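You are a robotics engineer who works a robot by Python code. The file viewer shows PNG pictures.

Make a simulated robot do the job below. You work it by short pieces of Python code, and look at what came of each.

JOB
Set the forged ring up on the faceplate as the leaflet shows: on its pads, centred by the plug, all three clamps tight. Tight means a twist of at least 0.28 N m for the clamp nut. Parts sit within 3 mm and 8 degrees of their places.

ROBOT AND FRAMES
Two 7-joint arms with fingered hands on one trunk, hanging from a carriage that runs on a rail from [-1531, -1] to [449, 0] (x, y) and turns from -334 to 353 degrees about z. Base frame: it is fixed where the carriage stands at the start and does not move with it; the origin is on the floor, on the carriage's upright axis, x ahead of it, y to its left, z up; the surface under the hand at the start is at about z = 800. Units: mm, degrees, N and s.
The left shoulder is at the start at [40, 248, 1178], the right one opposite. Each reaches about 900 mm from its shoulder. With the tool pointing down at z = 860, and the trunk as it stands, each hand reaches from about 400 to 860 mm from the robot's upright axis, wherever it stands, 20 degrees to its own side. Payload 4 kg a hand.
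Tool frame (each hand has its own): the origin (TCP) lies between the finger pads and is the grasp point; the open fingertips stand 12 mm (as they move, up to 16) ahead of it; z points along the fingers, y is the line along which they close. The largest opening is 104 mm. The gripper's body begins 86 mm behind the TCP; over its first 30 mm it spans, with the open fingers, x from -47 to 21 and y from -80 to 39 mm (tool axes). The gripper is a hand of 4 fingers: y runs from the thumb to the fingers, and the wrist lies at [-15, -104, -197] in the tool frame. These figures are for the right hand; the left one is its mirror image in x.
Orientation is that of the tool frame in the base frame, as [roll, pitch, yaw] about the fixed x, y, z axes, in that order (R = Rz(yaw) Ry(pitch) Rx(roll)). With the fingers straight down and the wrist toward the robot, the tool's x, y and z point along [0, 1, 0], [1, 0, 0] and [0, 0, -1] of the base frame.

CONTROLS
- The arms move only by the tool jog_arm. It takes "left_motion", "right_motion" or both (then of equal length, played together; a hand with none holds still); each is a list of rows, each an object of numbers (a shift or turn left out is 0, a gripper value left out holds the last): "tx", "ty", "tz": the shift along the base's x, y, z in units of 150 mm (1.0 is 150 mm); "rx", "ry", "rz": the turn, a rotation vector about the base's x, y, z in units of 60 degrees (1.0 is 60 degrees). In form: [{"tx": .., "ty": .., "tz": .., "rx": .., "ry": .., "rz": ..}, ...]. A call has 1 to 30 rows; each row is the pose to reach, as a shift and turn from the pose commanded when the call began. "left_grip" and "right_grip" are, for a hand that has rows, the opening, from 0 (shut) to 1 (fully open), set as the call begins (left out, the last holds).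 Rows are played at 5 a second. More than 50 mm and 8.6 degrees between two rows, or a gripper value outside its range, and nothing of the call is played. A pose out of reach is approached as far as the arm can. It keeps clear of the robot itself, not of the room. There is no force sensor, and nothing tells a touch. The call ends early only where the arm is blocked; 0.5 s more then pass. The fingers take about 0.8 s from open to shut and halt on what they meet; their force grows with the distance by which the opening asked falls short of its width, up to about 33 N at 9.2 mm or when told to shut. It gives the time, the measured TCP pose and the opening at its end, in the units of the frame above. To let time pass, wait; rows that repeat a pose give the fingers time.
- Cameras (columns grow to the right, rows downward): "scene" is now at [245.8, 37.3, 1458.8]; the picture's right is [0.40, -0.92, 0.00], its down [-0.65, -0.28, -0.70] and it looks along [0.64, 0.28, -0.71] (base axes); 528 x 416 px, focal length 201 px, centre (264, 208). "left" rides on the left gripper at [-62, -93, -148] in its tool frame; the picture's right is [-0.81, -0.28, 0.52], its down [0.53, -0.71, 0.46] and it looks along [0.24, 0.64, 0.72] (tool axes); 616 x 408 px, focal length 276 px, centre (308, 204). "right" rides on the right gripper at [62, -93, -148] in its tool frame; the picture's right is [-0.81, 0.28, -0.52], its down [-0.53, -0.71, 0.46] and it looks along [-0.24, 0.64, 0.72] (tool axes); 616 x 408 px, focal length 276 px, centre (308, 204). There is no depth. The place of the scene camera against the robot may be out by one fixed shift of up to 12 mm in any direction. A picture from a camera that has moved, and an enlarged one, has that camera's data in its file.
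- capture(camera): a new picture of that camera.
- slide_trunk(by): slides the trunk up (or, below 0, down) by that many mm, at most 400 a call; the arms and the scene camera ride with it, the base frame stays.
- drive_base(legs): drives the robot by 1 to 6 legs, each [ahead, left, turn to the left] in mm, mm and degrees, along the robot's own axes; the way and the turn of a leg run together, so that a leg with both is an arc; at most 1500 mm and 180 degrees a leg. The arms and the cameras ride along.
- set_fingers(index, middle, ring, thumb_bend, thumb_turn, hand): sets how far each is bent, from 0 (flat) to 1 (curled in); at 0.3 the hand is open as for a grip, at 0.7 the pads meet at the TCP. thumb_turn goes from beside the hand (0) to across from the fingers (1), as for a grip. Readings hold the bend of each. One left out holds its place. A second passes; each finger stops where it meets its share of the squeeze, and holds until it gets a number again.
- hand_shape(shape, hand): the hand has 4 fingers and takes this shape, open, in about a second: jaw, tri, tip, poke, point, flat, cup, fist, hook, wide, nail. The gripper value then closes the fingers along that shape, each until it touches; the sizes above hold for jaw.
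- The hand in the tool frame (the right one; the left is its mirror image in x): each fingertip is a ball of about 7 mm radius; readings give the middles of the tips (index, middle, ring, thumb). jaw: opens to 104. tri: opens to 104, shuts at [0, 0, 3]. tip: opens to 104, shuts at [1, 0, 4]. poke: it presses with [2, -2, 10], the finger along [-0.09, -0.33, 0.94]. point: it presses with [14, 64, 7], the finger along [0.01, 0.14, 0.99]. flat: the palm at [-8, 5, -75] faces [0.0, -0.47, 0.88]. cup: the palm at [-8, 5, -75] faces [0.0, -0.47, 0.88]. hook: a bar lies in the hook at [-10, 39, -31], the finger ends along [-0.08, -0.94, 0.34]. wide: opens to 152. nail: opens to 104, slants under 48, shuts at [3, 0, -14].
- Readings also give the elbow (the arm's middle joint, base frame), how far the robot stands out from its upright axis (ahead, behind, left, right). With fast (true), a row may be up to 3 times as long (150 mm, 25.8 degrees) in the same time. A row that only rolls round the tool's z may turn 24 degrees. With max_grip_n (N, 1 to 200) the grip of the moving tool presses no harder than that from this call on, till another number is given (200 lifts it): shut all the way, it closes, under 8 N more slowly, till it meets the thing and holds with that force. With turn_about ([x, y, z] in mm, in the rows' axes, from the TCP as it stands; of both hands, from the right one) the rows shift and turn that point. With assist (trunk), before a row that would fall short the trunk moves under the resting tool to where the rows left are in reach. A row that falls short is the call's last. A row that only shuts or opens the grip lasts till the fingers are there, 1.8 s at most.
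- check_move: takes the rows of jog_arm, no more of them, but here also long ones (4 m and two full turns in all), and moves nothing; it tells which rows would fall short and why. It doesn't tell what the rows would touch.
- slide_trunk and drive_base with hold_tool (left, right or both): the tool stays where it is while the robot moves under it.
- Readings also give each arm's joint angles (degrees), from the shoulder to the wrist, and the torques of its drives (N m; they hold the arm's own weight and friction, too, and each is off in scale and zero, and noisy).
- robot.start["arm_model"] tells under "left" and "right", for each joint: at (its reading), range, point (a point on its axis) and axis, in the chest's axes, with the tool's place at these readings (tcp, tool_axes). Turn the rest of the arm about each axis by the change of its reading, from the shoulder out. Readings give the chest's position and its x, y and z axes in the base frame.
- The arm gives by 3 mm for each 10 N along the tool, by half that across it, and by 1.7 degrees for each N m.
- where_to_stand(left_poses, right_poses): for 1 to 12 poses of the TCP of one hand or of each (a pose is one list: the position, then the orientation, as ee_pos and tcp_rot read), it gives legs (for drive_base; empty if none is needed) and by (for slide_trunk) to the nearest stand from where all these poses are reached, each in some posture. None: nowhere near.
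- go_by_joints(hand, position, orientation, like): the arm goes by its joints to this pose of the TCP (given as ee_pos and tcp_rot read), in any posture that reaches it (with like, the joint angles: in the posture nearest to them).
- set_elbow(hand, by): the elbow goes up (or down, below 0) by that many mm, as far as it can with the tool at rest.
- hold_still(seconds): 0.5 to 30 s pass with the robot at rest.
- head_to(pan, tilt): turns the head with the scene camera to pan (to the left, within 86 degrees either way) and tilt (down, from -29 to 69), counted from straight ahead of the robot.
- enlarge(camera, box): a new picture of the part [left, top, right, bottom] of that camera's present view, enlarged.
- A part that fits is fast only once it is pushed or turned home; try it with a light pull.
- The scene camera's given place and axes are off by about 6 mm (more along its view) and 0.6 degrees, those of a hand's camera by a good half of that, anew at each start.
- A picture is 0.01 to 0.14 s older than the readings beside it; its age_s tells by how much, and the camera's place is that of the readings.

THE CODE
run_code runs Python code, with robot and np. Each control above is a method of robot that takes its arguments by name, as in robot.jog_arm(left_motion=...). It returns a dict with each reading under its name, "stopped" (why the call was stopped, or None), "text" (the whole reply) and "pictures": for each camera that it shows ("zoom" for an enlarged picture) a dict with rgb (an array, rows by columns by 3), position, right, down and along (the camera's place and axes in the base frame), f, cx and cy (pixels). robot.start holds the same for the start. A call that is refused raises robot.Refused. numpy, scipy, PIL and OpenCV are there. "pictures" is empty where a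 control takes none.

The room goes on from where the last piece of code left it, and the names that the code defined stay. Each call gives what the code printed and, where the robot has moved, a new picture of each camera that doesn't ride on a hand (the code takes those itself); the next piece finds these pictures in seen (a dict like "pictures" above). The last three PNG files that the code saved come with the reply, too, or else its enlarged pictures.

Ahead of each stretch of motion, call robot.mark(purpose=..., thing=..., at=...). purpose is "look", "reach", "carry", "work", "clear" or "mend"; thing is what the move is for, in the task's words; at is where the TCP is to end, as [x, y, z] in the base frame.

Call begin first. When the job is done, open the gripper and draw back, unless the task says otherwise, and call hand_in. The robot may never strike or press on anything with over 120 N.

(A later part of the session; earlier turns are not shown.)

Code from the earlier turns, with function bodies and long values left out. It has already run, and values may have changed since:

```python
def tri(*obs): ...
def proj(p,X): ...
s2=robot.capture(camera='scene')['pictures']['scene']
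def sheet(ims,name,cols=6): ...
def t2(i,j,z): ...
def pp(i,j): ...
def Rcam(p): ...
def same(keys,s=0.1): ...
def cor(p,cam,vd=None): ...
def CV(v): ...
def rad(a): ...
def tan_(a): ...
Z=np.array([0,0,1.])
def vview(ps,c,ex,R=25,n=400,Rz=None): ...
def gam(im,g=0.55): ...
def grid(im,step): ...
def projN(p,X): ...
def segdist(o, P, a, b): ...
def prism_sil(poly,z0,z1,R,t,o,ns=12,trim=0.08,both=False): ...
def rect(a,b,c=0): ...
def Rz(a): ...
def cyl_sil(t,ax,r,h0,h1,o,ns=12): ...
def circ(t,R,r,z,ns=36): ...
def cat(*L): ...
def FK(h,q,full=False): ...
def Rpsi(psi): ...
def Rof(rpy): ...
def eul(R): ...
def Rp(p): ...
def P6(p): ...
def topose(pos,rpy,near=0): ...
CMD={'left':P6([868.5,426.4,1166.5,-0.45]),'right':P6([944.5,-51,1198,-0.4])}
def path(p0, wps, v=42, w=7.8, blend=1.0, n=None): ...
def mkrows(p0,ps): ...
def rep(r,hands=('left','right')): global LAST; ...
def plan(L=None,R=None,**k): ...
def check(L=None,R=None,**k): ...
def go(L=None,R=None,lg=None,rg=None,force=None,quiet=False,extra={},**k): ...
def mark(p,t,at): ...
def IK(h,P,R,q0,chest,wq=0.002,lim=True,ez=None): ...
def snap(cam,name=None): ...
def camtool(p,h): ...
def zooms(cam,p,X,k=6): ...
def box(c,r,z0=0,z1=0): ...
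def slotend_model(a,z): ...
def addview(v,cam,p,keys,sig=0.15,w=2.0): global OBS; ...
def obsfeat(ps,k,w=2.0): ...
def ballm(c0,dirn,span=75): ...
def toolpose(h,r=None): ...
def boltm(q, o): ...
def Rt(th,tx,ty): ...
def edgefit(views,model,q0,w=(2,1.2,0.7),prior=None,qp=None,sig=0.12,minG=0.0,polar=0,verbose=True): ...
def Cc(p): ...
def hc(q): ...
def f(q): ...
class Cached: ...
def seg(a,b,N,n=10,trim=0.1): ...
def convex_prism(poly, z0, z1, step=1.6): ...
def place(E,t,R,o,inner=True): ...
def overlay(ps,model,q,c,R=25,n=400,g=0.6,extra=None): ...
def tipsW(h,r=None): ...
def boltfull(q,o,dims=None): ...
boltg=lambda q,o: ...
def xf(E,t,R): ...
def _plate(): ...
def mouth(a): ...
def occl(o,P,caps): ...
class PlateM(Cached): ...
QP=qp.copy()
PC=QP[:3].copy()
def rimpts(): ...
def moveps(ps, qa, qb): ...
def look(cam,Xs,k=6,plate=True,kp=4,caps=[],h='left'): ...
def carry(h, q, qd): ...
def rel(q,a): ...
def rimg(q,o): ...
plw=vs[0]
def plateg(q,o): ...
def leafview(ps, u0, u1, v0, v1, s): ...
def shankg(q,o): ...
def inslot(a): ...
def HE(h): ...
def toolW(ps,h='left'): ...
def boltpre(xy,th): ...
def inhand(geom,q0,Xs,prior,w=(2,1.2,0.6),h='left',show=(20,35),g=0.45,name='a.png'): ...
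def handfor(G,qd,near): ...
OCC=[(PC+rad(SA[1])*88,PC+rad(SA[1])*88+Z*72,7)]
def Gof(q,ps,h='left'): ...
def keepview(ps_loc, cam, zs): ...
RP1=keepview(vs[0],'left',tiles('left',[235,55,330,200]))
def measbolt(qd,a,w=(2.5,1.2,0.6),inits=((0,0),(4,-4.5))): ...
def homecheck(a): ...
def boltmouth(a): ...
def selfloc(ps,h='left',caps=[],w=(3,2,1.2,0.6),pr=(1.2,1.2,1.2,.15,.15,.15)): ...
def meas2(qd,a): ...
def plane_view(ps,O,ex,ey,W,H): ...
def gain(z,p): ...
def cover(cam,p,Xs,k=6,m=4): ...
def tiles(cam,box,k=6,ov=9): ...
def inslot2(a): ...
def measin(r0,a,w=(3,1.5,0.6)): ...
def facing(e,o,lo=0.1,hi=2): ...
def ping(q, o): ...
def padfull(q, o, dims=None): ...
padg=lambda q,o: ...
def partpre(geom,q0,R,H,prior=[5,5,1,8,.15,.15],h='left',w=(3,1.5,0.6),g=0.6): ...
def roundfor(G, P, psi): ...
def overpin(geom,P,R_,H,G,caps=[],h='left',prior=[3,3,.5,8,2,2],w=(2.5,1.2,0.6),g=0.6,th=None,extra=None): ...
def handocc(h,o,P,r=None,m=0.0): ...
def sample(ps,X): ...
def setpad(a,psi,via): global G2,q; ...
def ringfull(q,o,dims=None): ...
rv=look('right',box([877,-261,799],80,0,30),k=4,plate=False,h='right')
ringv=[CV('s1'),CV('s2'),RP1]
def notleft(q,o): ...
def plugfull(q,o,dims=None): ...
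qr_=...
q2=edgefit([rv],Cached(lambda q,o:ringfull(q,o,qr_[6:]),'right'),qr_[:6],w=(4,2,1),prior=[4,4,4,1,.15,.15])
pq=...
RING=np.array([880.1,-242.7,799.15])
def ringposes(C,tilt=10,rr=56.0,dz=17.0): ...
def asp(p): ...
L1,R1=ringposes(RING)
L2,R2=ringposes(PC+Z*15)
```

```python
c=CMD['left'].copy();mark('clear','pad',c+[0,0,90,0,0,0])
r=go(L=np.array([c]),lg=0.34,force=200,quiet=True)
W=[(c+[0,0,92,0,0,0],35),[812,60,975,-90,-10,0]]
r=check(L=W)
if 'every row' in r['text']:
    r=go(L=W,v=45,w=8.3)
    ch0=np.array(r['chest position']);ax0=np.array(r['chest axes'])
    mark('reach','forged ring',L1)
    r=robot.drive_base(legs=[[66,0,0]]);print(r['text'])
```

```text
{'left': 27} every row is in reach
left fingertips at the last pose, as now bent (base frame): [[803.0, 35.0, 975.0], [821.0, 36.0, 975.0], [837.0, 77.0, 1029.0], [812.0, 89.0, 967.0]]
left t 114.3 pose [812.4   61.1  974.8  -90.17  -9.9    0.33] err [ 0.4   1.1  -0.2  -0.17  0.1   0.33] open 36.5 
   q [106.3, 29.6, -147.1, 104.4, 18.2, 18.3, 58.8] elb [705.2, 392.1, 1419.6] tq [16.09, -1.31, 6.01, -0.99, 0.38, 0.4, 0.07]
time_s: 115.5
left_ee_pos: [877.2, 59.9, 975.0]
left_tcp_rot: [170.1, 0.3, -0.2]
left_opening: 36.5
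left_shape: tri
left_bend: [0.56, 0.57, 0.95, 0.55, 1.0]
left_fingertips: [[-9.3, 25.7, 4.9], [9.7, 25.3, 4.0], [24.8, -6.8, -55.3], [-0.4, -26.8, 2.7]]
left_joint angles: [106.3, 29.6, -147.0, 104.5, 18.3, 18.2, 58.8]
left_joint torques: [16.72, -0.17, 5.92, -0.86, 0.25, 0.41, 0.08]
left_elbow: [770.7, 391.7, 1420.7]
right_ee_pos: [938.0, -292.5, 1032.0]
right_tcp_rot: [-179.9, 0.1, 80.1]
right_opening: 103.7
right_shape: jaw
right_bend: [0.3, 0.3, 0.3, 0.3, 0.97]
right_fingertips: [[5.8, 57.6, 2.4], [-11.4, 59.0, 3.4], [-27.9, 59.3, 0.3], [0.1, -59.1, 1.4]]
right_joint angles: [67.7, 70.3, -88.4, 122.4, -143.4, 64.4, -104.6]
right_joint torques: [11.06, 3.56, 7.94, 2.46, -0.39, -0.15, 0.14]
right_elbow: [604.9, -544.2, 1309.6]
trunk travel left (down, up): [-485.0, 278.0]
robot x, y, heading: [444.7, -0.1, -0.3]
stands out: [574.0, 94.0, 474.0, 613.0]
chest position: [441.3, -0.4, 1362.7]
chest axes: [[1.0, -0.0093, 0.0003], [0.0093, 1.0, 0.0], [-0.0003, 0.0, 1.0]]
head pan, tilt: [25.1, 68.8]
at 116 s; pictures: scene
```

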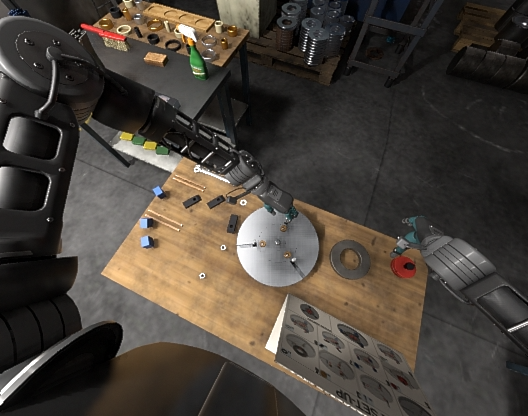

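```python
ch1=np.array(r['chest position']);print(ch0,ch1,ax0[1],r['chest axes'][1])
dpsi=-np.degrees(r['chest axes'][1][0]-ax0[1][0])
CMD['left'][:3]=ch1+Rz(dpsi)@(CMD['left'][:3]-ch0);CMD['left'][3]+=dpsi;print(CMD['left'])
chest=ch1
Rpre=R1+[0,-15,125,0,0,0]
q1,e,el=IK('right',Rpre[:3],Rp(Rpre),np.array([46,50,-59,85,100,-61,-60.]),chest,ez=1260);print(q1,e,el)
mark('reach','forged ring',R1)
try:
    r=robot.go_by_joints(hand='right',position=asp(Rpre)[:3],orientation=asp(Rpre)[3:],like=[float(x) for x in q1]);CMD['right']=Rpre.copy();rep(r)
except robot.Refused as e: print('refused',e)
```

```text
[ 378.     0.4 1362.2] [ 441.3   -0.4 1362.7] [0.01 1.   0.  ] [0.0093, 1.0, 0.0]
[875.4   58.46 975.5  -90.1  -10.     0.  ]
[ 40.31  68.43 -65.79  89.99 124.52 -59.64 -93.35] 0.00012192697948729667 [ 585.02 -540.14 1259.98]
left t 122.3 pose [877.1   59.9  974.9  -90.17  -9.9    0.33] err [ 1.7   1.44 -0.6  -0.08  0.1   0.33] open 36.5 
   q [106.2, 29.6, -147.0, 104.4, 18.3, 18.2, 58.7] elb [771.5, 392.6, 1418.4] tq [16.99, -0.82, 5.98, -0.89, 0.23, 0.46, 0.07]
right t 122.3 pose [ 879.7  -313.2   941.3    89.99   10.1     0.1 ] err [-0.4   0.5   0.15 -0.01  0.1   0.1 ] open 103.7 
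   q [36.9, 66.9, -60.9, 89.5, 122.1, -61.3, -92.4] elb [581.3, -538.9, 1247.4] tq [11.36, 8.83, 7.56, 2.26, 0.77, -0.07, 0.23]
at 122 s; pictures: scene
```

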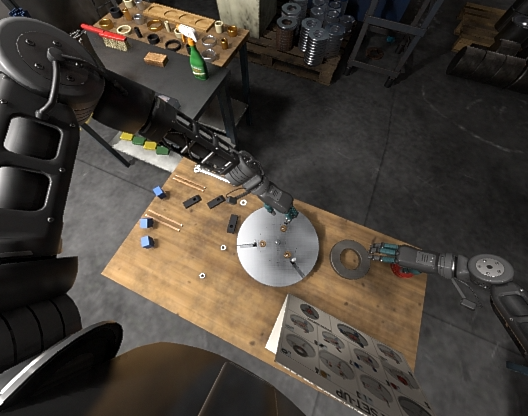

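```python
r=robot.hand_shape(shape='tri',hand='right');rep(r,['right']);print(r['right_fingertips'])
p=snap('right','r.png')
pr_=look('right',box(RING,80,0,26),k=5,h='right',kp=5)
T,R=toolW(pr_,'right');print('right tool',topose(T,eul(R),90),CMD['right'])
RD=(74.9,25,1.5,40.05,1.5)
sc=look('scene',box(RING,80,0,26),kp=6)
qr_=edgefit([pr_,sc,CV('s1')],Cached(ringfull,'right'),[*RING,0,0,0,*RD],w=(1.5,1,.6),prior=[3,3,.1,1,.01,.01,1,1,.1,1,.1])
sheet([overlay(pr_,ringfull,qr_,qr_[:3]+Z*13,90,600),overlay(pr_,selfloc.m,QP,PC,120,600),overlay(sc,ringfull,qr_,PC,120,600)],'a.png')
up=np.array([0,0,1,0,0,0.]);o=np.array([0,1.,0,0,0,0])
LW=[L1+up*125,L1,L1+up*130,L2+up*75,L2];RW=[R1+up*125,R1,R1+up*130,R2+up*75,R2]
r=check(L=LW,R=RW)
```

```text
right t 123.2 pose [ 880.   -313.2   941.4    90.09   10.      0.12] err [-0.1   0.5   0.25  0.09 -0.    0.12] open 102.1 
   q [36.9, 66.9, -61.0, 89.5, 122.0, -61.3, -92.4] elb [581.3, -538.9, 1247.4] tq [10.47, 9.11, 8.09, 3.06, 0.79, 0.01, 0.07]
[[7.6, 57.7, 3.6], [-8.5, 59.3, 3.9], [-24.7, -6.2, -50.4], [-0.4, -60.4, 1.1]]
plate right [818.1   37.14 836.9    0.25   0.19  -0.08] cost 0.24 sd [0.07 0.27 0.16 0.04 0.03 0.04] n 431
right tool [ 881.82 -313.68  942.11   89.81   10.07    0.14] [ 880.1  -313.7   941.15   90.     10.      0.  ]
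plate scene [820.03  36.5  833.45   0.21  -0.07   0.07] cost 0.13 sd [0.13 0.09 0.44 0.05 0.13 0.12] n 341
fit [ 879.94 -242.59  799.19   -0.      0.     -0.     74.9    24.85    1.5    40.12    1.54] sd [0.04 0.04 0.08 1.   0.01 0.01 0.04 0.09 0.06 0.04 0.05] n [250, 272, 277] med 0.34
{'left': 23, 'right': 23} every row is in reach
left fingertips at the last pose, as now bent (base frame): [[813.0, 68.0, 867.0], [831.0, 68.0, 867.0], [847.0, 110.0, 920.0], [821.0, 119.0, 859.0]]
right fingertips at the last pose, as now bent (base frame): [[812.0, 38.0, 874.0], [829.0, 39.0, 874.0], [845.0, -34.0, 916.0], [820.0, -78.0, 855.0]]
at 123 s; pictures: scene, r.png, a.png
```

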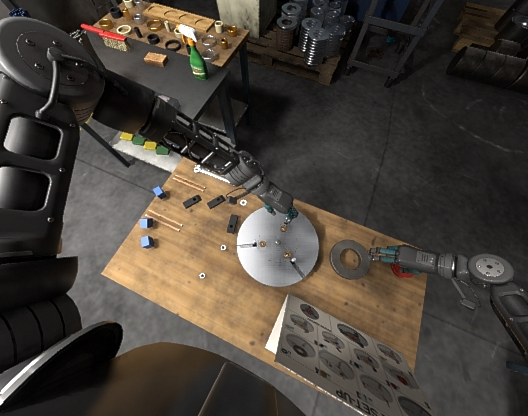

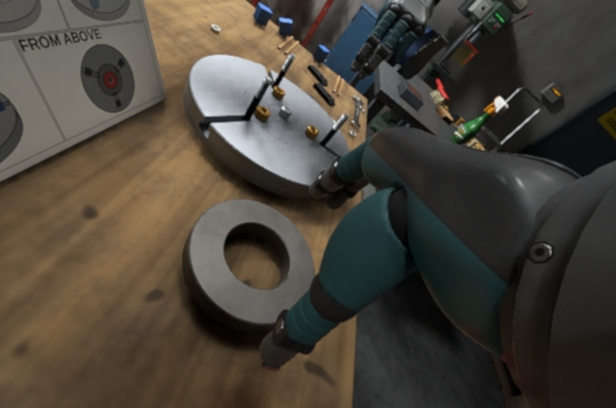

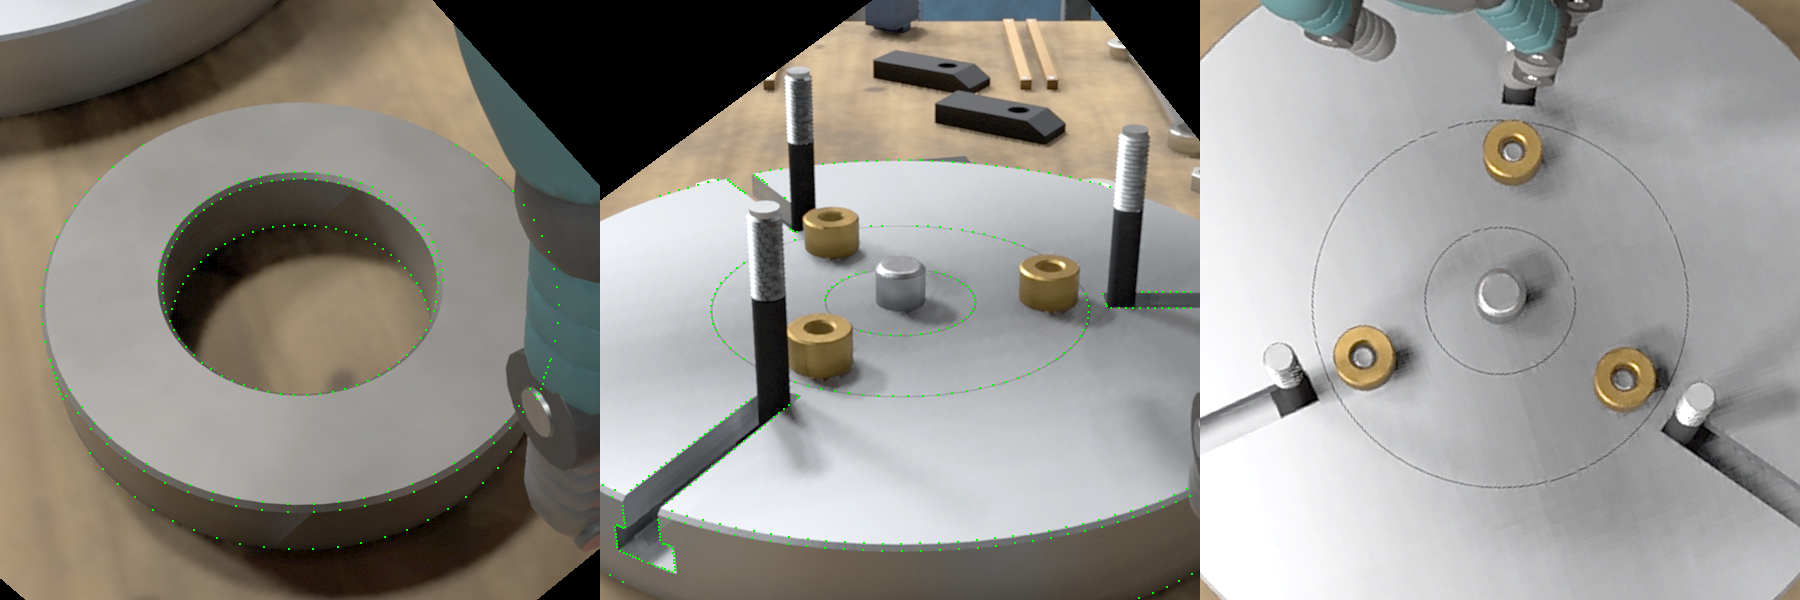

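```python
RING=qr_[:3].copy();RD=(74.9,24.9,1.5,40.1,1.5);ringg=lambda q,o:ringfull(q,o,RD)
CMD['right']+=[1.2,0,0.6,0,0,0];CMD['left']+=[1.7,1.4,-0.5,0,0,0]
L1,R1=ringposes(RING)
r=go(L=[L1+up*135+o*25,(L1+up*45+o*5,30)],R=[R1+up*125-o*12,(R1+up*45-o*5,30)],lg=0.46,rg=0.46)
print(r['left_fingertips'],r['right_fingertips'])
def ringin(h,q0,prior=[4,4,2,1,.2,.2],w=(3,1.5,.6)):
    pl=look(h,box(q0,78,0,26),k=4,plate=False);oth='right' if h=='left' else 'left'
    def g(q,o):
        P,Tn,N,use=ringg(q,o);return P,Tn,N,use&occl(o,P,OCC)
    m=Cached(Cached(g,oth,2),h,1);q=edgefit([pl],m,q0,w=w,prior=prior);T,R=toolW(pl,h)
    print(h,'ring centre in tool',R.T@(q[:3]-T),'tool - ring',T-q[:3],'cost',round(edgefit.cost,2))
    return q,T-q[:3],overlay(pl,m,q,q[:3]+Z*13,85,600)
qa,dl,i1=ringin('left',np.r_[RING,0,0,0]);qb,dr,i2=ringin('right',np.r_[RING,0,0,0])
s=snap('scene');zs=[cor(z,'scene') for z in cover('scene',s,box(RING,90,0,150))]
sheet([i1,i2,overlay(zs,None,None,RING+Z*80,110,600)],'a.png')
```

```text
left t 125.9 pose [ 881.5  -179.7   862.4   -90.17   -9.9     0.33] err [ 1.56  1.89  1.21 -0.17  0.1   0.33] open 47.5 
   q [78.6, -5.4, -134.4, 65.9, 5.8, 12.3, 80.4] elb [795.1, 193.0, 1281.2] tq [18.3, -1.73, 6.26, -1.12, 0.34, 0.05, -0.01]
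right t 125.9 pose [ 878.2  -304.1   859.8    90.09   10.      0.12] err [-1.74 -0.51 -1.39  0.09 -0.    0.12] open 47.2 
   q [34.1, 58.9, -64.2, 79.1, 121.7, -58.1, -100.0] elb [595.7, -513.3, 1214.6] tq [12.18, 8.16, 6.88, 2.84, 0.75, -0.1, 0.16]
[[-8.9, 30.8, 4.2], [8.7, 31.3, 4.3], [24.8, -6.8, -55.3], [-0.3, -31.8, 3.5]] [[9.8, 31.0, 3.9], [-8.1, 31.2, 4.0], [-24.3, -6.9, -54.7], [-0.2, -32.0, 3.5]]
fit [ 878.21 -244.15  798.92   -0.      0.03    0.  ] sd [0.06 0.23 0.22 1.   0.09 0.1 ] n [158] med 0.37
left ring centre in tool [-0.9  50.48 71.71] tool - ring [ 1.22 62.24 61.77] cost 0.45
fit [ 877.42 -242.71  800.96   -0.      0.04   -0.04] sd [0.06 0.23 0.21 1.   0.09 0.1 ] n [158] med 0.44
right ring centre in tool [-0.18 49.28 72.4 ] tool - ring [ -0.2  -61.24  62.6 ] cost 0.61
at 126 s; pictures: scene, a.png
```

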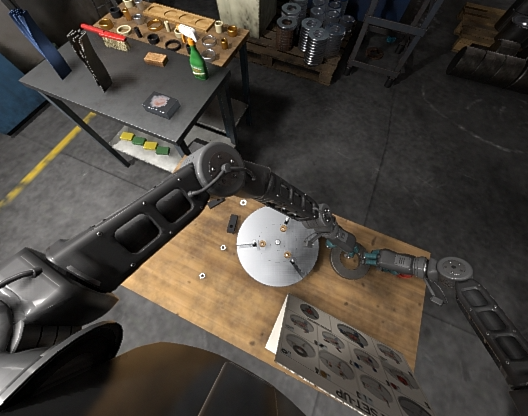

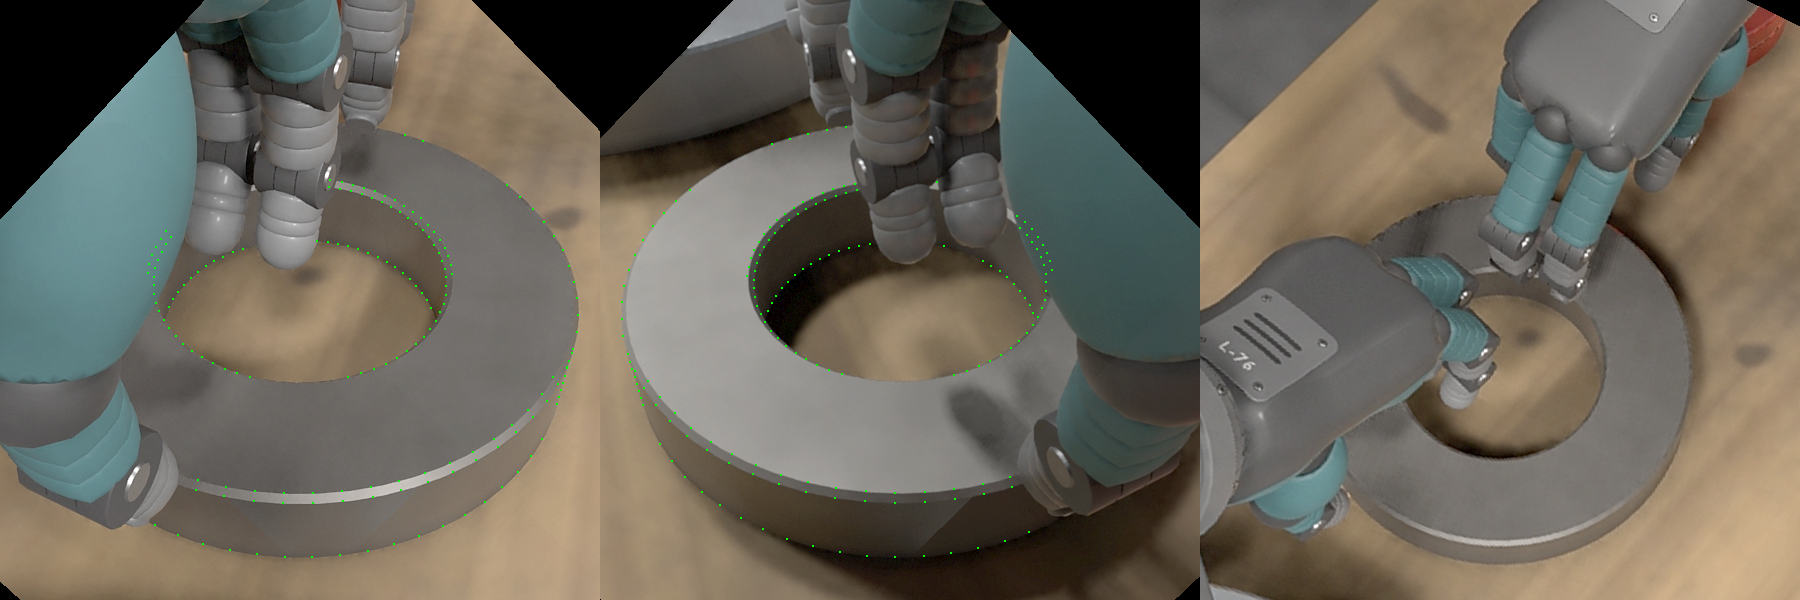

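```python
tl_=CMD['left']+np.r_[np.array([0,56.6,18])-dl,0,0,0];tr_=CMD['right']+np.r_[np.array([0,-56.6,18])-dr,0,0,0]
r=go(L=[(tl_+up*25,15),(tl_,12)],R=[(tr_+up*25,15),(tr_,12)])
qa,dl,i1=ringin('left',np.r_[RING,0,0,0]);qb,dr,i2=ringin('right',np.r_[RING,0,0,0])
if abs(dl[1]-56.6)<2.5 and abs(dr[1]+56.6)<2.5 and max(dl[2],dr[2])<20:
    r=go(L=np.array([CMD['left']]),R=np.array([CMD['right']]),lg=0,rg=0,force=200);print(r['left_fingertips'],r['right_fingertips'])
    qa,dl,i1=ringin('left',qa,prior=[4,4,2,1,2,2]);qb,dr,i2=ringin('right',qb,prior=[4,4,2,1,2,2])
sheet([i1,i2],'a.png')
```

```text
left t 127.6 pose [ 878.8  -188.    817.5   -90.17   -9.9     0.33] err [ 0.08 -0.77  0.08 -0.17  0.1   0.33] open 47.7 
   q [69.0, -7.1, -130.8, 55.2, -6.2, 15.2, 85.1] elb [771.3, 182.3, 1228.4] tq [17.23, -3.24, 5.12, -0.34, 0.25, 0.04, 0.14]
right t 127.6 pose [ 878.9  -299.1   817.5    89.99    9.9     0.1 ] err [-1.24 -0.15  0.9  -0.01 -0.1   0.1 ] open 47.4 
   q [32.3, 53.1, -64.1, 71.0, 121.0, -57.8, -104.5] elb [605.7, -492.3, 1187.0] tq [10.77, 8.24, 4.99, 2.8, 0.35, 0.33, 0.05]
fit [ 879.04 -242.91  799.48    0.      0.12   -0.08] sd [0.07 0.37 0.32 1.   0.1  0.13] n [113] med 0.28
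left ring centre in tool [ 1.14 50.36 26.63] tool - ring [-1.04 54.23 17.47] cost 0.42
fit [ 878.24 -242.92  800.61   -0.     -0.11   -0.13] sd [0.07 0.34 0.3  1.   0.09 0.13] n [121] med 0.49
right ring centre in tool [ 1.29 51.14 27.69] tool - ring [  1.17 -55.19  18.36] cost 0.59
left t 129.1 pose [ 878.6  -188.4   816.9   -90.17   -9.8     0.33] err [-0.12 -1.17 -0.52 -0.17  0.2   0.33] open 27.5 
   q [69.0, -7.2, -131.0, 55.1, -6.2, 15.2, 85.2] elb [773.8, 179.5, 1228.2] tq [17.84, -3.61, 5.67, -0.62, 0.37, -0.08, 0.04]
right t 129.1 pose [ 879.3  -300.7   815.3    89.8     9.7    -0.03] err [-0.84 -1.75 -1.3  -0.2  -0.3  -0.03] open 24.9 
   q [32.3, 53.0, -64.2, 70.9, 120.9, -57.7, -104.5] elb [605.2, -493.6, 1184.5] tq [11.26, 7.11, 5.63, 3.68, 0.81, -0.23, 0.12]
[[-9.2, 20.4, 3.9], [7.7, 19.7, 3.6], [25.4, -7.4, -60.5], [-0.3, -24.7, 3.3]] [[8.1, 19.9, 4.0], [-8.2, 21.0, 3.8], [-25.1, -6.1, -60.7], [0.4, -23.8, 2.9]]
fit [ 879.06 -242.71  799.61    0.      0.19   -0.11] sd [0.08 0.4  0.36 1.   0.11 0.18] n [114] med 0.25
left ring centre in tool [ 1.31 50.52 25.75] tool - ring [-1.21 54.2  16.68] cost 0.35
fit [ 876.95 -244.31  800.4    -0.     -0.16   -0.29] sd [0.08 0.38 0.33 1.   0.1  0.17] n [122] med 0.45
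right ring centre in tool [ 1.06 51.88 26.17] tool - ring [  0.79 -55.61  16.85] cost 0.62
at 129 s; pictures: scene, a.png
```

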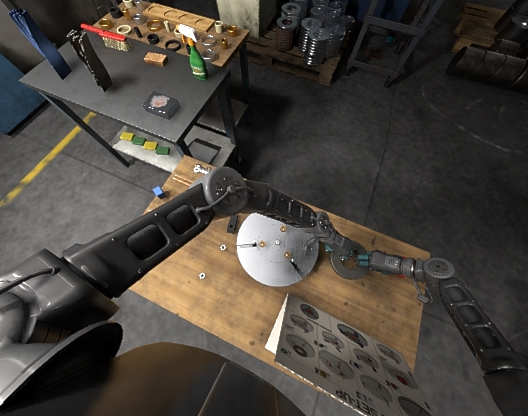

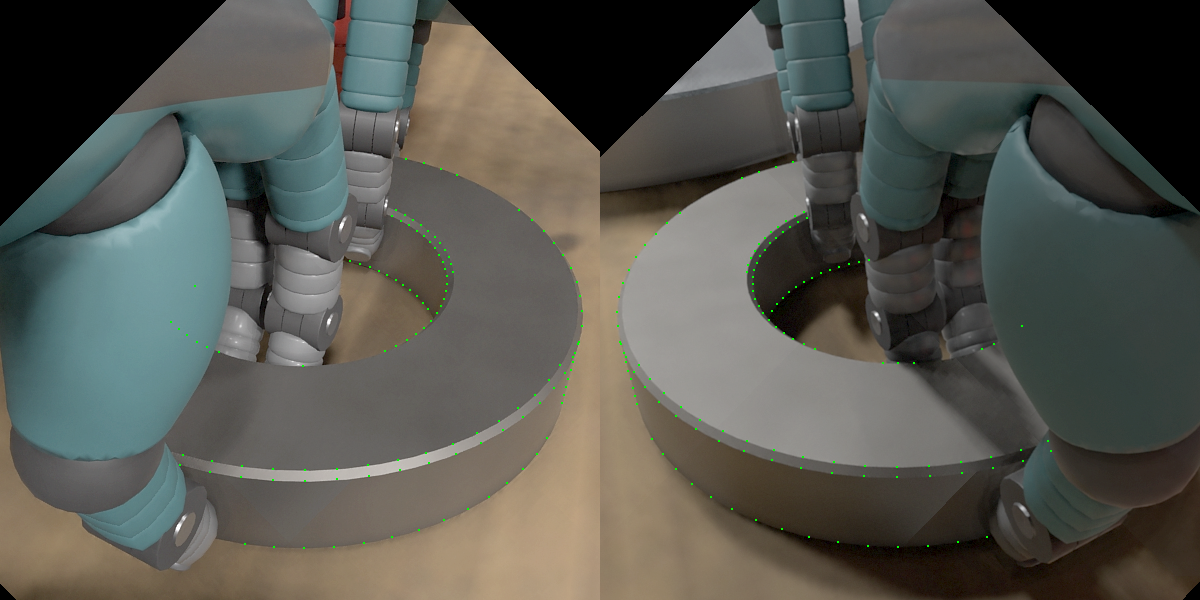

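```python
mark('carry','forged ring',CMD['right']+np.r_[PC+Z*15-RING,0,0,0])
r=go(L=[(CMD['left']+up*18,6)],R=[(CMD['right']+up*18,6)]);print(r['left_fingertips'],r['right_fingertips'])
qa,dl,i1=ringin('left',qa+[0,0,13,0,0,0],prior=[4,4,4,1,3,3],w=(4,2,1,.6));qb,dr,i2=ringin('right',qb+[0,0,13,0,0,0],prior=[4,4,4,1,3,3],w=(4,2,1,.6))
sheet([i1,i2],'a.png')
```

```text
left t 131.4 pose [ 878.8  -187.5   834.9   -90.08   -9.7     0.22] err [ 0.08 -0.27 -0.52 -0.08  0.3   0.22] open 22.6 
   q [70.1, -4.9, -126.9, 58.8, -21.6, 14.7, 98.3] elb [781.2, 191.0, 1239.2] tq [22.51, -5.29, 11.18, 0.45, 0.89, -0.16, 0.2]
right t 131.4 pose [ 879.4  -298.9   834.4    89.89    9.7     0.08] err [-0.74  0.05 -0.2  -0.11 -0.3   0.08] open 23.7 
   q [32.7, 55.0, -63.6, 74.1, 120.4, -57.9, -102.2] elb [603.1, -500.3, 1196.4] tq [16.51, 8.33, 10.7, 5.07, 2.22, -0.58, 0.24]
[[-9.2, 20.4, 3.9], [9.1, 20.0, 3.9], [25.5, -4.2, -66.3], [-0.3, -24.7, 3.3]] [[8.1, 19.9, 4.0], [-8.3, 19.9, 4.6], [-24.5, -5.5, -66.6], [1.9, -24.6, 2.4]]
fit [ 879.7  -242.14  816.64    0.      0.5     0.18] sd [0.09 0.4  0.38 1.   0.1  0.18] n [113] med 0.21
left ring centre in tool [ 0.33 50.19 27.02] tool - ring [-0.33 54.03 18.15] cost 0.36
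fit [ 876.39 -242.54  818.03   -0.      0.21    0.18] sd [0.08 0.39 0.35 1.   0.1  0.17] n [121] med 0.45
right ring centre in tool [ 1.01 51.98 27.14] tool - ring [  0.86 -55.85  17.87] cost 0.59
at 131 s; pictures: scene, a.png
```

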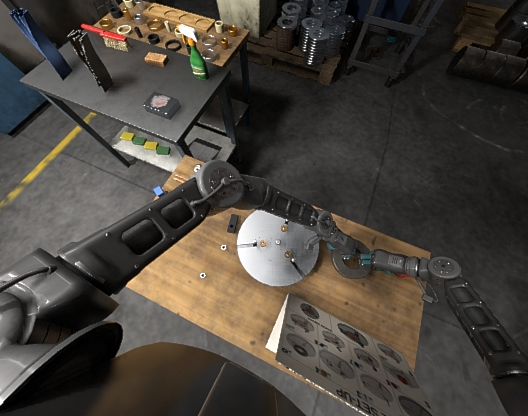

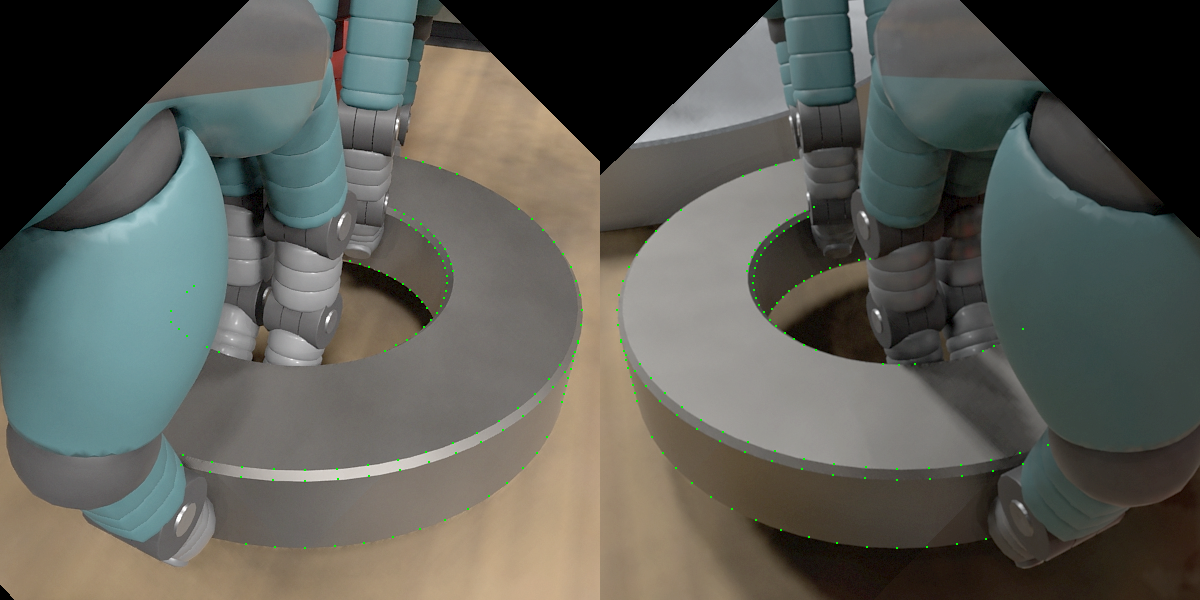

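```python
now=RING+Z*17
def both(ws):
    L=[];R=[]
    for X,v in ws:
        d=np.r_[np.array(X)-now,0,0,0];L.append((CMD['left']+d,v));R.append((CMD['right']+d,v))
    return L,R
Lw,Rw=both([([RING[0],RING[1],880],18),([867,-185,924],24),([PC[0],PC[1],924],26),([PC[0],PC[1],913],10)])
r=check(L=Lw,R=Rw)
if 'every row' in r['text']:
    r=go(L=Lw,R=Rw,blend=1.5);print(r['left_fingertips'],r['right_fingertips'])
    def ringmeas(z,w=(4,2,1,.6)):
        q0=np.r_[PC[:2],z,0,0,0];caps=[(q0[:3]+rad(a)*57+Z*12,q0[:3]+rad(a+20)*57+Z*12,23) for a in range(0,360,20)]+[(q0[:3]+Z*12,q0[:3]+Z*13,40)]
        vs=[];ms=[]
        for cam,h in(('left','left'),('right','right'),('scene','left')):
            oth='right' if h=='left' else 'left';T=CMD[oth][:3];R=Rp(CMD[oth]);s=1 if oth=='left' else -1
            hc=[(T+R@[0,0,-10],T+R@[8*s,0,-60],45),(T+R@[8*s,0,-60],T+R@[15*s,-104,-197],52)]
            vs.append(look(cam,box(q0,78,0,26),k=4 if cam!='scene' else 6,kp=4 if cam!='scene' else 6,caps=caps+hc,h=h))
        def g(q,o):
            P,Tn,N,use=ringg(q,o);return P,Tn,N,use&occl(o,P,OCC[:3])
        m=Cached(Cached(g,'right',2),'left',2);q=edgefit(vs,m,q0,w=w,prior=[4,4,4,1,3,3]);print('ring off',q[:3]-PC,'cost',edgefit.cost)
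        sheet([overlay(v,m,q,q[:3]+Z*0,110,600) for v in vs],'a.png');return q
    q=ringmeas(913)
```

```text
{'left': 19, 'right': 19} every row is in reach
left fingertips at the last pose, as now bent (base frame): [[810.0, 71.0, 932.0], [828.0, 71.0, 932.0], [844.0, 107.0, 997.0], [818.0, 116.0, 925.0]]
right fingertips at the last pose, as now bent (base frame): [[811.0, 1.0, 930.0], [827.0, 1.0, 930.0], [844.0, -36.0, 995.0], [818.0, -43.0, 924.0]]
left t 135.8 pose [817.8   89.9  933.   -90.06  -9.9    0.51] err [-0.84 -2.03  0.77 -0.06  0.1   0.51] open 23.0 
   q [89.5, 47.4, -132.7, 111.0, -39.6, 15.0, 98.4] elb [722.1, 470.4, 1339.6] tq [19.1, 0.3, 11.47, 3.42, 0.97, -0.47, 0.17]
right t 135.8 pose [818.3  -19.8  928.6   89.89   9.7    0.08] err [-1.76 -0.01 -2.8  -0.11 -0.3   0.08] open 23.3 
   q [42.6, 43.6, -76.5, 108.0, 81.7, -41.8, -42.4] elb [652.3, -452.1, 1180.8] tq [15.43, -0.49, 10.65, 9.29, 1.62, 1.69, 0.27]
[[-7.5, 20.5, 4.1], [9.1, 20.0, 3.9], [25.5, -4.2, -66.3], [0.5, -24.8, 3.6]] [[8.1, 19.9, 4.0], [-8.3, 19.9, 4.6], [-24.5, -5.5, -66.6], [1.9, -24.6, 2.4]]
plate left [818.47  35.06 834.93   0.21  -0.01   0.11] cost 0.29 sd [0.07 0.07 0.13 0.04 0.1  0.06] n 206
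plate right [818.07  38.12 836.01   0.19   0.02  -0.05] cost 0.45 sd [0.07 0.07 0.12 0.04 0.1  0.07] n 209
plate scene [819.93  36.44 833.76   0.21  -0.03   0.15] cost 0.13 sd [0.14 0.11 0.53 0.04 0.14 0.12] n 228
fit [819.25  36.18 912.19   0.     0.72   0.01] sd [0.05 0.05 0.07 1.   0.05 0.11] n [114, 113, 146] med 0.35
ring off [-0.61 -0.39 76.96] cost 0.4476853229894988
at 136 s; pictures: scene, a.png
```

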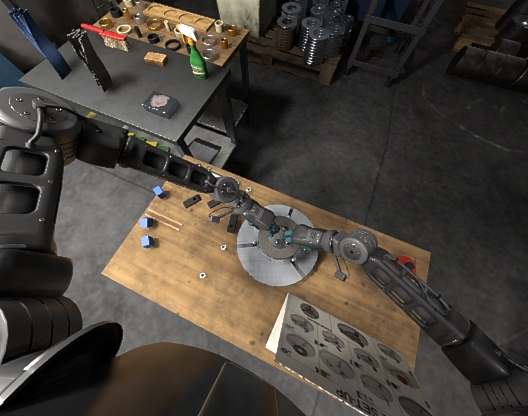

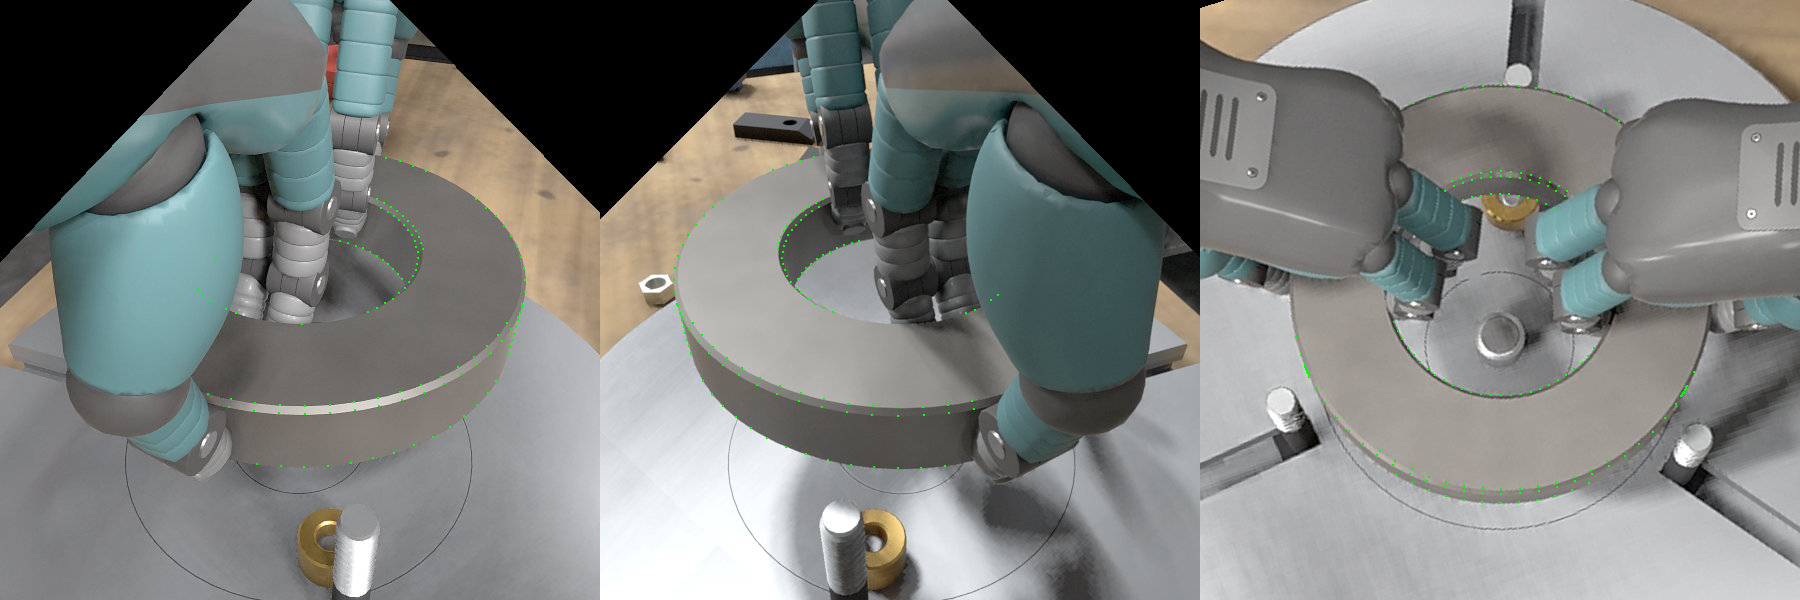

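```python
now=q[:3].copy();Lw,Rw=both([(PC+Z*65,10),(PC+Z*18,14)])
Lw=[(x+up*-0.6,v) for x,v in Lw];Rw=[(x+up*0.6,v) for x,v in Rw]
r=go(L=Lw,R=Rw);q=ringmeas(PC[2]+18,w=(3,1.5,.6))
```

```text
left t 138.4 pose [817.5   91.3  873.1  -89.96 -10.     0.49] err [-1.75 -1.02  0.44  0.04 -0.    0.49] open 23.0 
   q [77.0, 45.5, -126.5, 102.7, -38.3, 15.2, 91.0] elb [722.9, 461.8, 1288.1] tq [18.25, 0.95, 10.75, 4.48, 0.85, 0.08, 0.11]
right t 138.4 pose [819.7  -20.8  872.5   89.91   9.8   -0.12] err [-0.97 -1.4  -0.54 -0.09 -0.2  -0.12] open 23.2 
   q [39.2, 40.3, -78.2, 99.7, 83.9, -37.7, -50.8] elb [652.8, -437.0, 1160.2] tq [16.0, -0.92, 10.63, 10.31, 1.68, 1.61, 0.25]
plate left [817.78  35.42 835.68   0.2   -0.06  -0.01] cost 0.27 sd [0.06 0.07 0.09 0.03 0.05 0.06] n 206
plate right [817.5   36.54 835.75   0.22   0.14  -0.07] cost 0.53 sd [0.06 0.07 0.1  0.03 0.05 0.06] n 205
plate scene [819.88  36.6  833.93   0.22  -0.02   0.17] cost 0.13 sd [0.16 0.11 0.54 0.04 0.14 0.11] n 216
fit [820.39  36.24 853.48   0.    -0.1   -0.44] sd [0.05 0.05 0.07 1.   0.05 0.12] n [102, 106, 143] med 0.38
ring off [ 0.53 -0.33 18.25] cost 0.47319726831165526
at 138 s; pictures: scene, a.png
```

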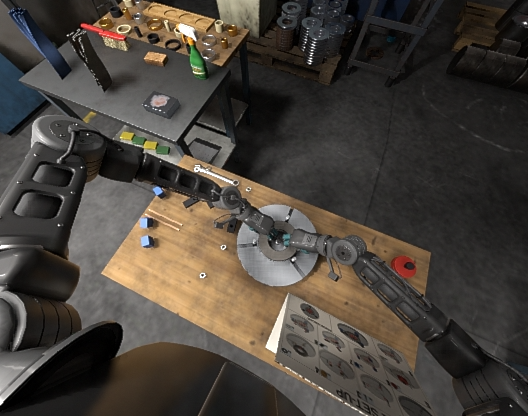

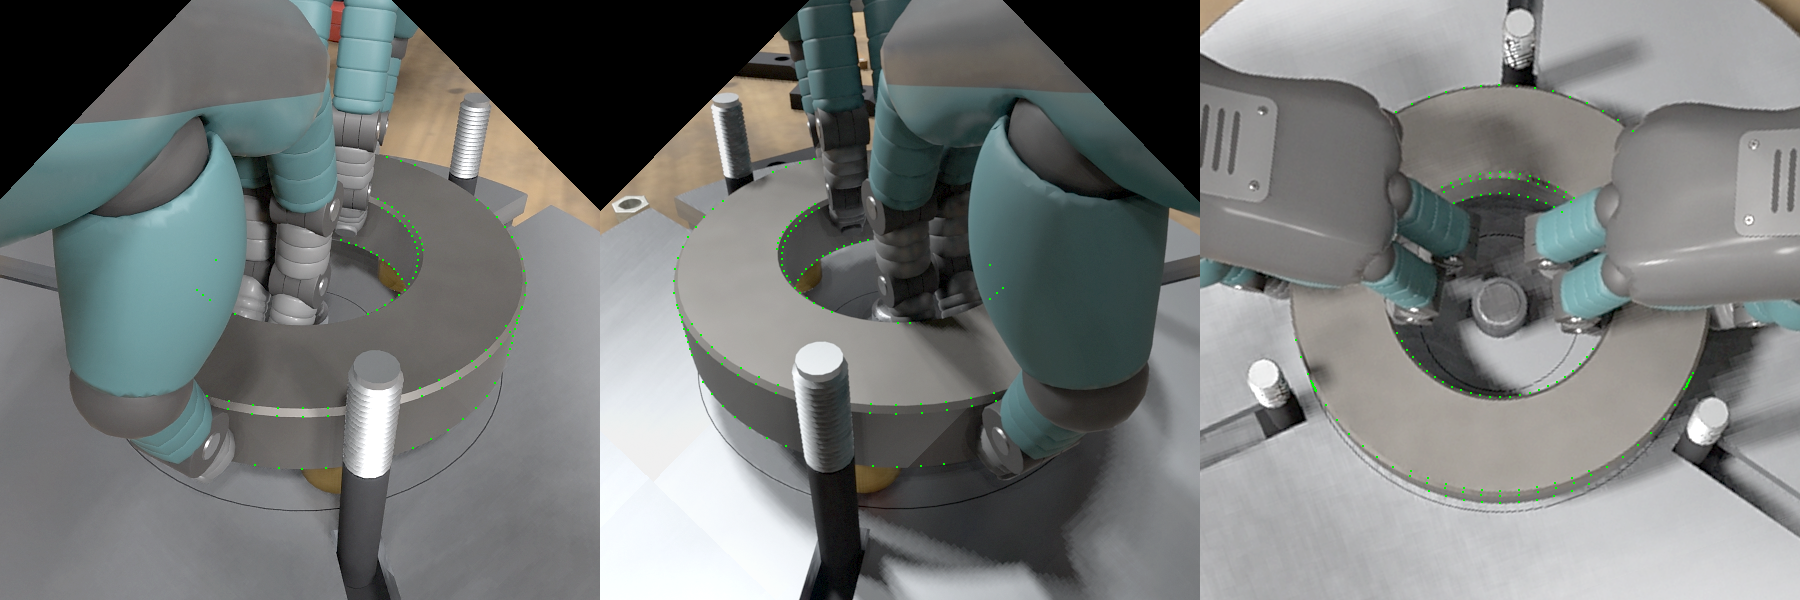

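```python
d=np.r_[PC[:2]-q[:2],0,0,0,0]
r=go(L=np.array([CMD['left']+d+up*k for k in(-0.5,-2,-3.5,-4.8)]),R=np.array([CMD['right']+d+up*k for k in(-0.5,-2,-3.5,-4.8)]))
q=ringmeas(PC[2]+15,w=(2,1.2,.6))
if abs(q[2]-PC[2]-15)<0.7:
    mark('clear','forged ring',CMD['right']+up*70)
    r=go(L=np.array([CMD['left']]),R=np.array([CMD['right']]),lg=0.44,rg=0.44)
    q=ringmeas(PC[2]+15,w=(2,1.2,.6))
```

```text
left t 139.4 pose [817.6   91.7  868.4  -89.96 -10.     0.49] err [-1.12 -0.95  0.54  0.04 -0.    0.49] open 23.0 
   q [76.2, 45.4, -126.0, 102.0, -38.2, 15.5, 90.4] elb [719.7, 458.6, 1288.1] tq [17.01, -0.65, 10.61, 3.98, 0.91, -0.13, 0.07]
right t 139.4 pose [819.9  -19.6  867.9   90.01   9.9   -0.1 ] err [-0.23 -0.54 -0.34  0.01 -0.1  -0.1 ] open 22.9 
   q [38.8, 40.0, -78.3, 99.2, 84.1, -37.5, -51.4] elb [649.6, -435.3, 1157.9] tq [14.77, -1.53, 10.21, 9.77, 1.53, 1.84, 0.33]
plate left [819.25  35.63 835.84   0.2   -0.02   0.01] cost 0.22 sd [0.06 0.07 0.09 0.03 0.05 0.06] n 208
plate right [818.05  37.41 836.97   0.2    0.12  -0.03] cost 0.53 sd [0.06 0.07 0.1  0.03 0.05 0.06] n 203
plate scene [819.83  36.57 833.99   0.22  -0.02   0.18] cost 0.13 sd [0.16 0.11 0.54 0.04 0.14 0.11] n 218
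fit [820.39  37.1  850.17   0.    -0.05  -0.11] sd [0.05 0.05 0.07 1.   0.05 0.12] n [103, 107, 145] med 0.35
ring off [ 0.53  0.53 14.94] cost 0.42754781626970234
left t 141.5 pose [817.6   93.3  866.7  -89.9   -9.9   -0.02] err [-1.12  0.65 -1.16  0.1   0.1  -0.02] open 46.5 
   q [76.0, 45.5, -126.2, 102.2, -38.4, 14.9, 90.1] elb [719.9, 457.7, 1283.4] tq [13.97, 1.69, 6.12, 1.95, 0.23, 0.05, 0.05]
right t 141.5 pose [820.   -18.6  868.6   90.01   9.9   -0.1 ] err [-0.13  0.46  0.36  0.01 -0.1  -0.1 ] open 46.6 
   q [38.7, 39.9, -78.3, 99.2, 83.9, -37.4, -51.4] elb [648.9, -437.5, 1156.7] tq [11.82, 2.23, 6.39, 5.57, 0.44, 0.47, 0.13]
plate left [818.6   36.43 836.39   0.23  -0.04   0.08] cost 0.24 sd [0.06 0.07 0.09 0.03 0.05 0.06] n 209
plate right [817.43  37.02 836.44   0.25   0.15  -0.05] cost 0.57 sd [0.06 0.07 0.1  0.03 0.05 0.06] n 204
plate scene [820.01  36.67 833.83   0.22  -0.02   0.16] cost 0.12 sd [0.16 0.11 0.54 0.04 0.14 0.11] n 217
fit [820.43  37.09 850.19   0.    -0.02  -0.13] sd [0.05 0.05 0.07 1.   0.05 0.11] n [106, 109, 146] med 0.37
ring off [ 0.57  0.52 14.97] cost 0.4729189902310371
at 141 s; pictures: scene, a.png
```

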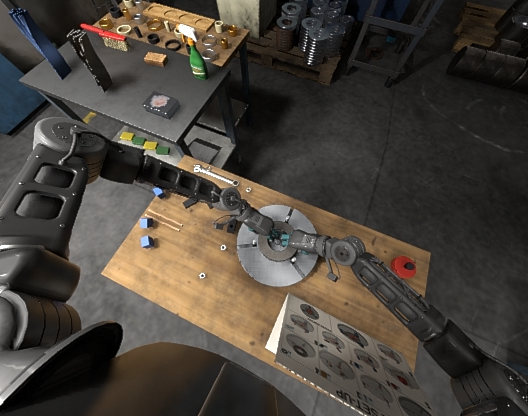

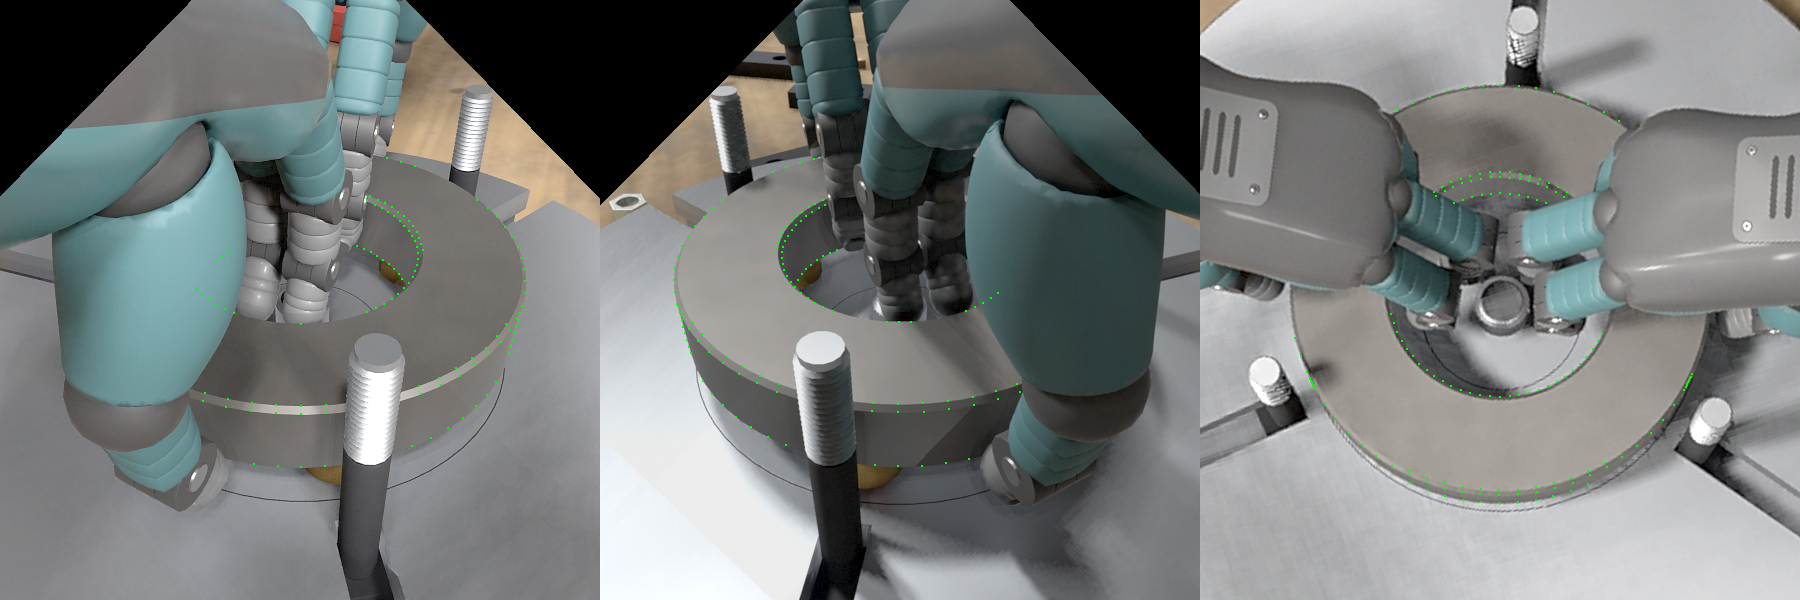

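```python
RC=q[:3].copy()
OCC=OCC[:3]+[(PC+Z*27+rad(a)*57,PC+Z*27+rad(a+20)*57,21.5) for a in range(0,360,20)]+[(PC+Z*20,PC+Z*21,42)]
UB=convex_prism([(14,-19),(14,19),(-14,19),(-14,-19)],0,40,step=2)
def blockfull(q,o,dims=None): # origin: middle of the body's underside ; x along the tenon
    a,b,H=q[6:9] if dims is None else dims
    E=list(UB);E[0]=UB[0]*[a/14,b/19,H/40]
    return place(E,q[:3],Rt(*q[3:6]),o)
def t2r(i,j,z):
    X=np.array([1060-j*0.4,640-i*0.4,800.]);d=Rcam(s2).T@(X-s2['position']);p=CV('s2')[0];d=Rcam(p)@d;return p['position']+d*(z-p['position'][2])/d[2]
s=snap('scene');scb=look('scene',[[560,480,800],[870,620,850],[560,620,850],[870,480,800]],kp=6,caps=[(PC+Z*30+[0,-300,0],PC+Z*30+[0,300,0],60)])
BL={};ims=[]
for k,cs in dict(b1=[(8,526),(95,566),(63,638),(-25,600)],b2=[(56,930),(122,902),(186,991),(122,1017)],b3=[(190,1099),(243,1050),(310,1122),(259,1172)]).items():
    C_=np.array([t2r(i,j,845) for i,j in cs]);e1=C_[1]-C_[0];e2=C_[2]-C_[1];sh=e1 if np.linalg.norm(e1)<np.linalg.norm(e2) else e2
    print(k,np.linalg.norm(e1),np.linalg.norm(e2))
    q0=[*C_.mean(0)[:2],805,np.degrees(np.arctan2(sh[1],sh[0])),0,0,14,19,40]
    vs=[CV('s2'),scb,CV('s0')];q=edgefit(vs,blockfull,q0,w=(3,2,1,.6),prior=[4,4,4,5,.02,.02,1,1,3]);BL[k]=q
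    ims+=[overlay(v,blockfull,q,q[:3]+Z*17,40,400) for v in vs+[CV('l0')]]
sheet(ims,'a.png',4)
```

```text
plate scene [819.91  36.63 834.15   0.22  -0.03   0.16] cost 0.14 sd [0.18 0.12 0.61 0.04 0.14 0.12] n 178
b1 35.92528746960721 29.517724720488918
fit [812.81 585.46 804.71 151.28  -0.    -0.    13.78  18.78  39.39] sd [0.17 0.35 0.53 0.31 0.02 0.02 0.08 0.18 0.42] n [120, 158, 159] med 0.13
b2 26.78759606844969 41.118228444848775
fit [670.26 549.74 808.02 -64.57   0.    -0.    13.64  19.7   39.87] sd [0.1  0.32 0.51 0.33 0.02 0.02 0.11 0.1  0.36] n [155, 157, 158] med 0.22
b3 26.955930386029948 36.864105618325425
fit [613.35 504.12 804.78 -47.31   0.    -0.    13.59  18.59  39.93] sd [0.08 0.29 0.53 0.32 0.02 0.02 0.09 0.1  0.38] n [159, 159, 120] med 0.13
at 141 s; pictures: a.png
```

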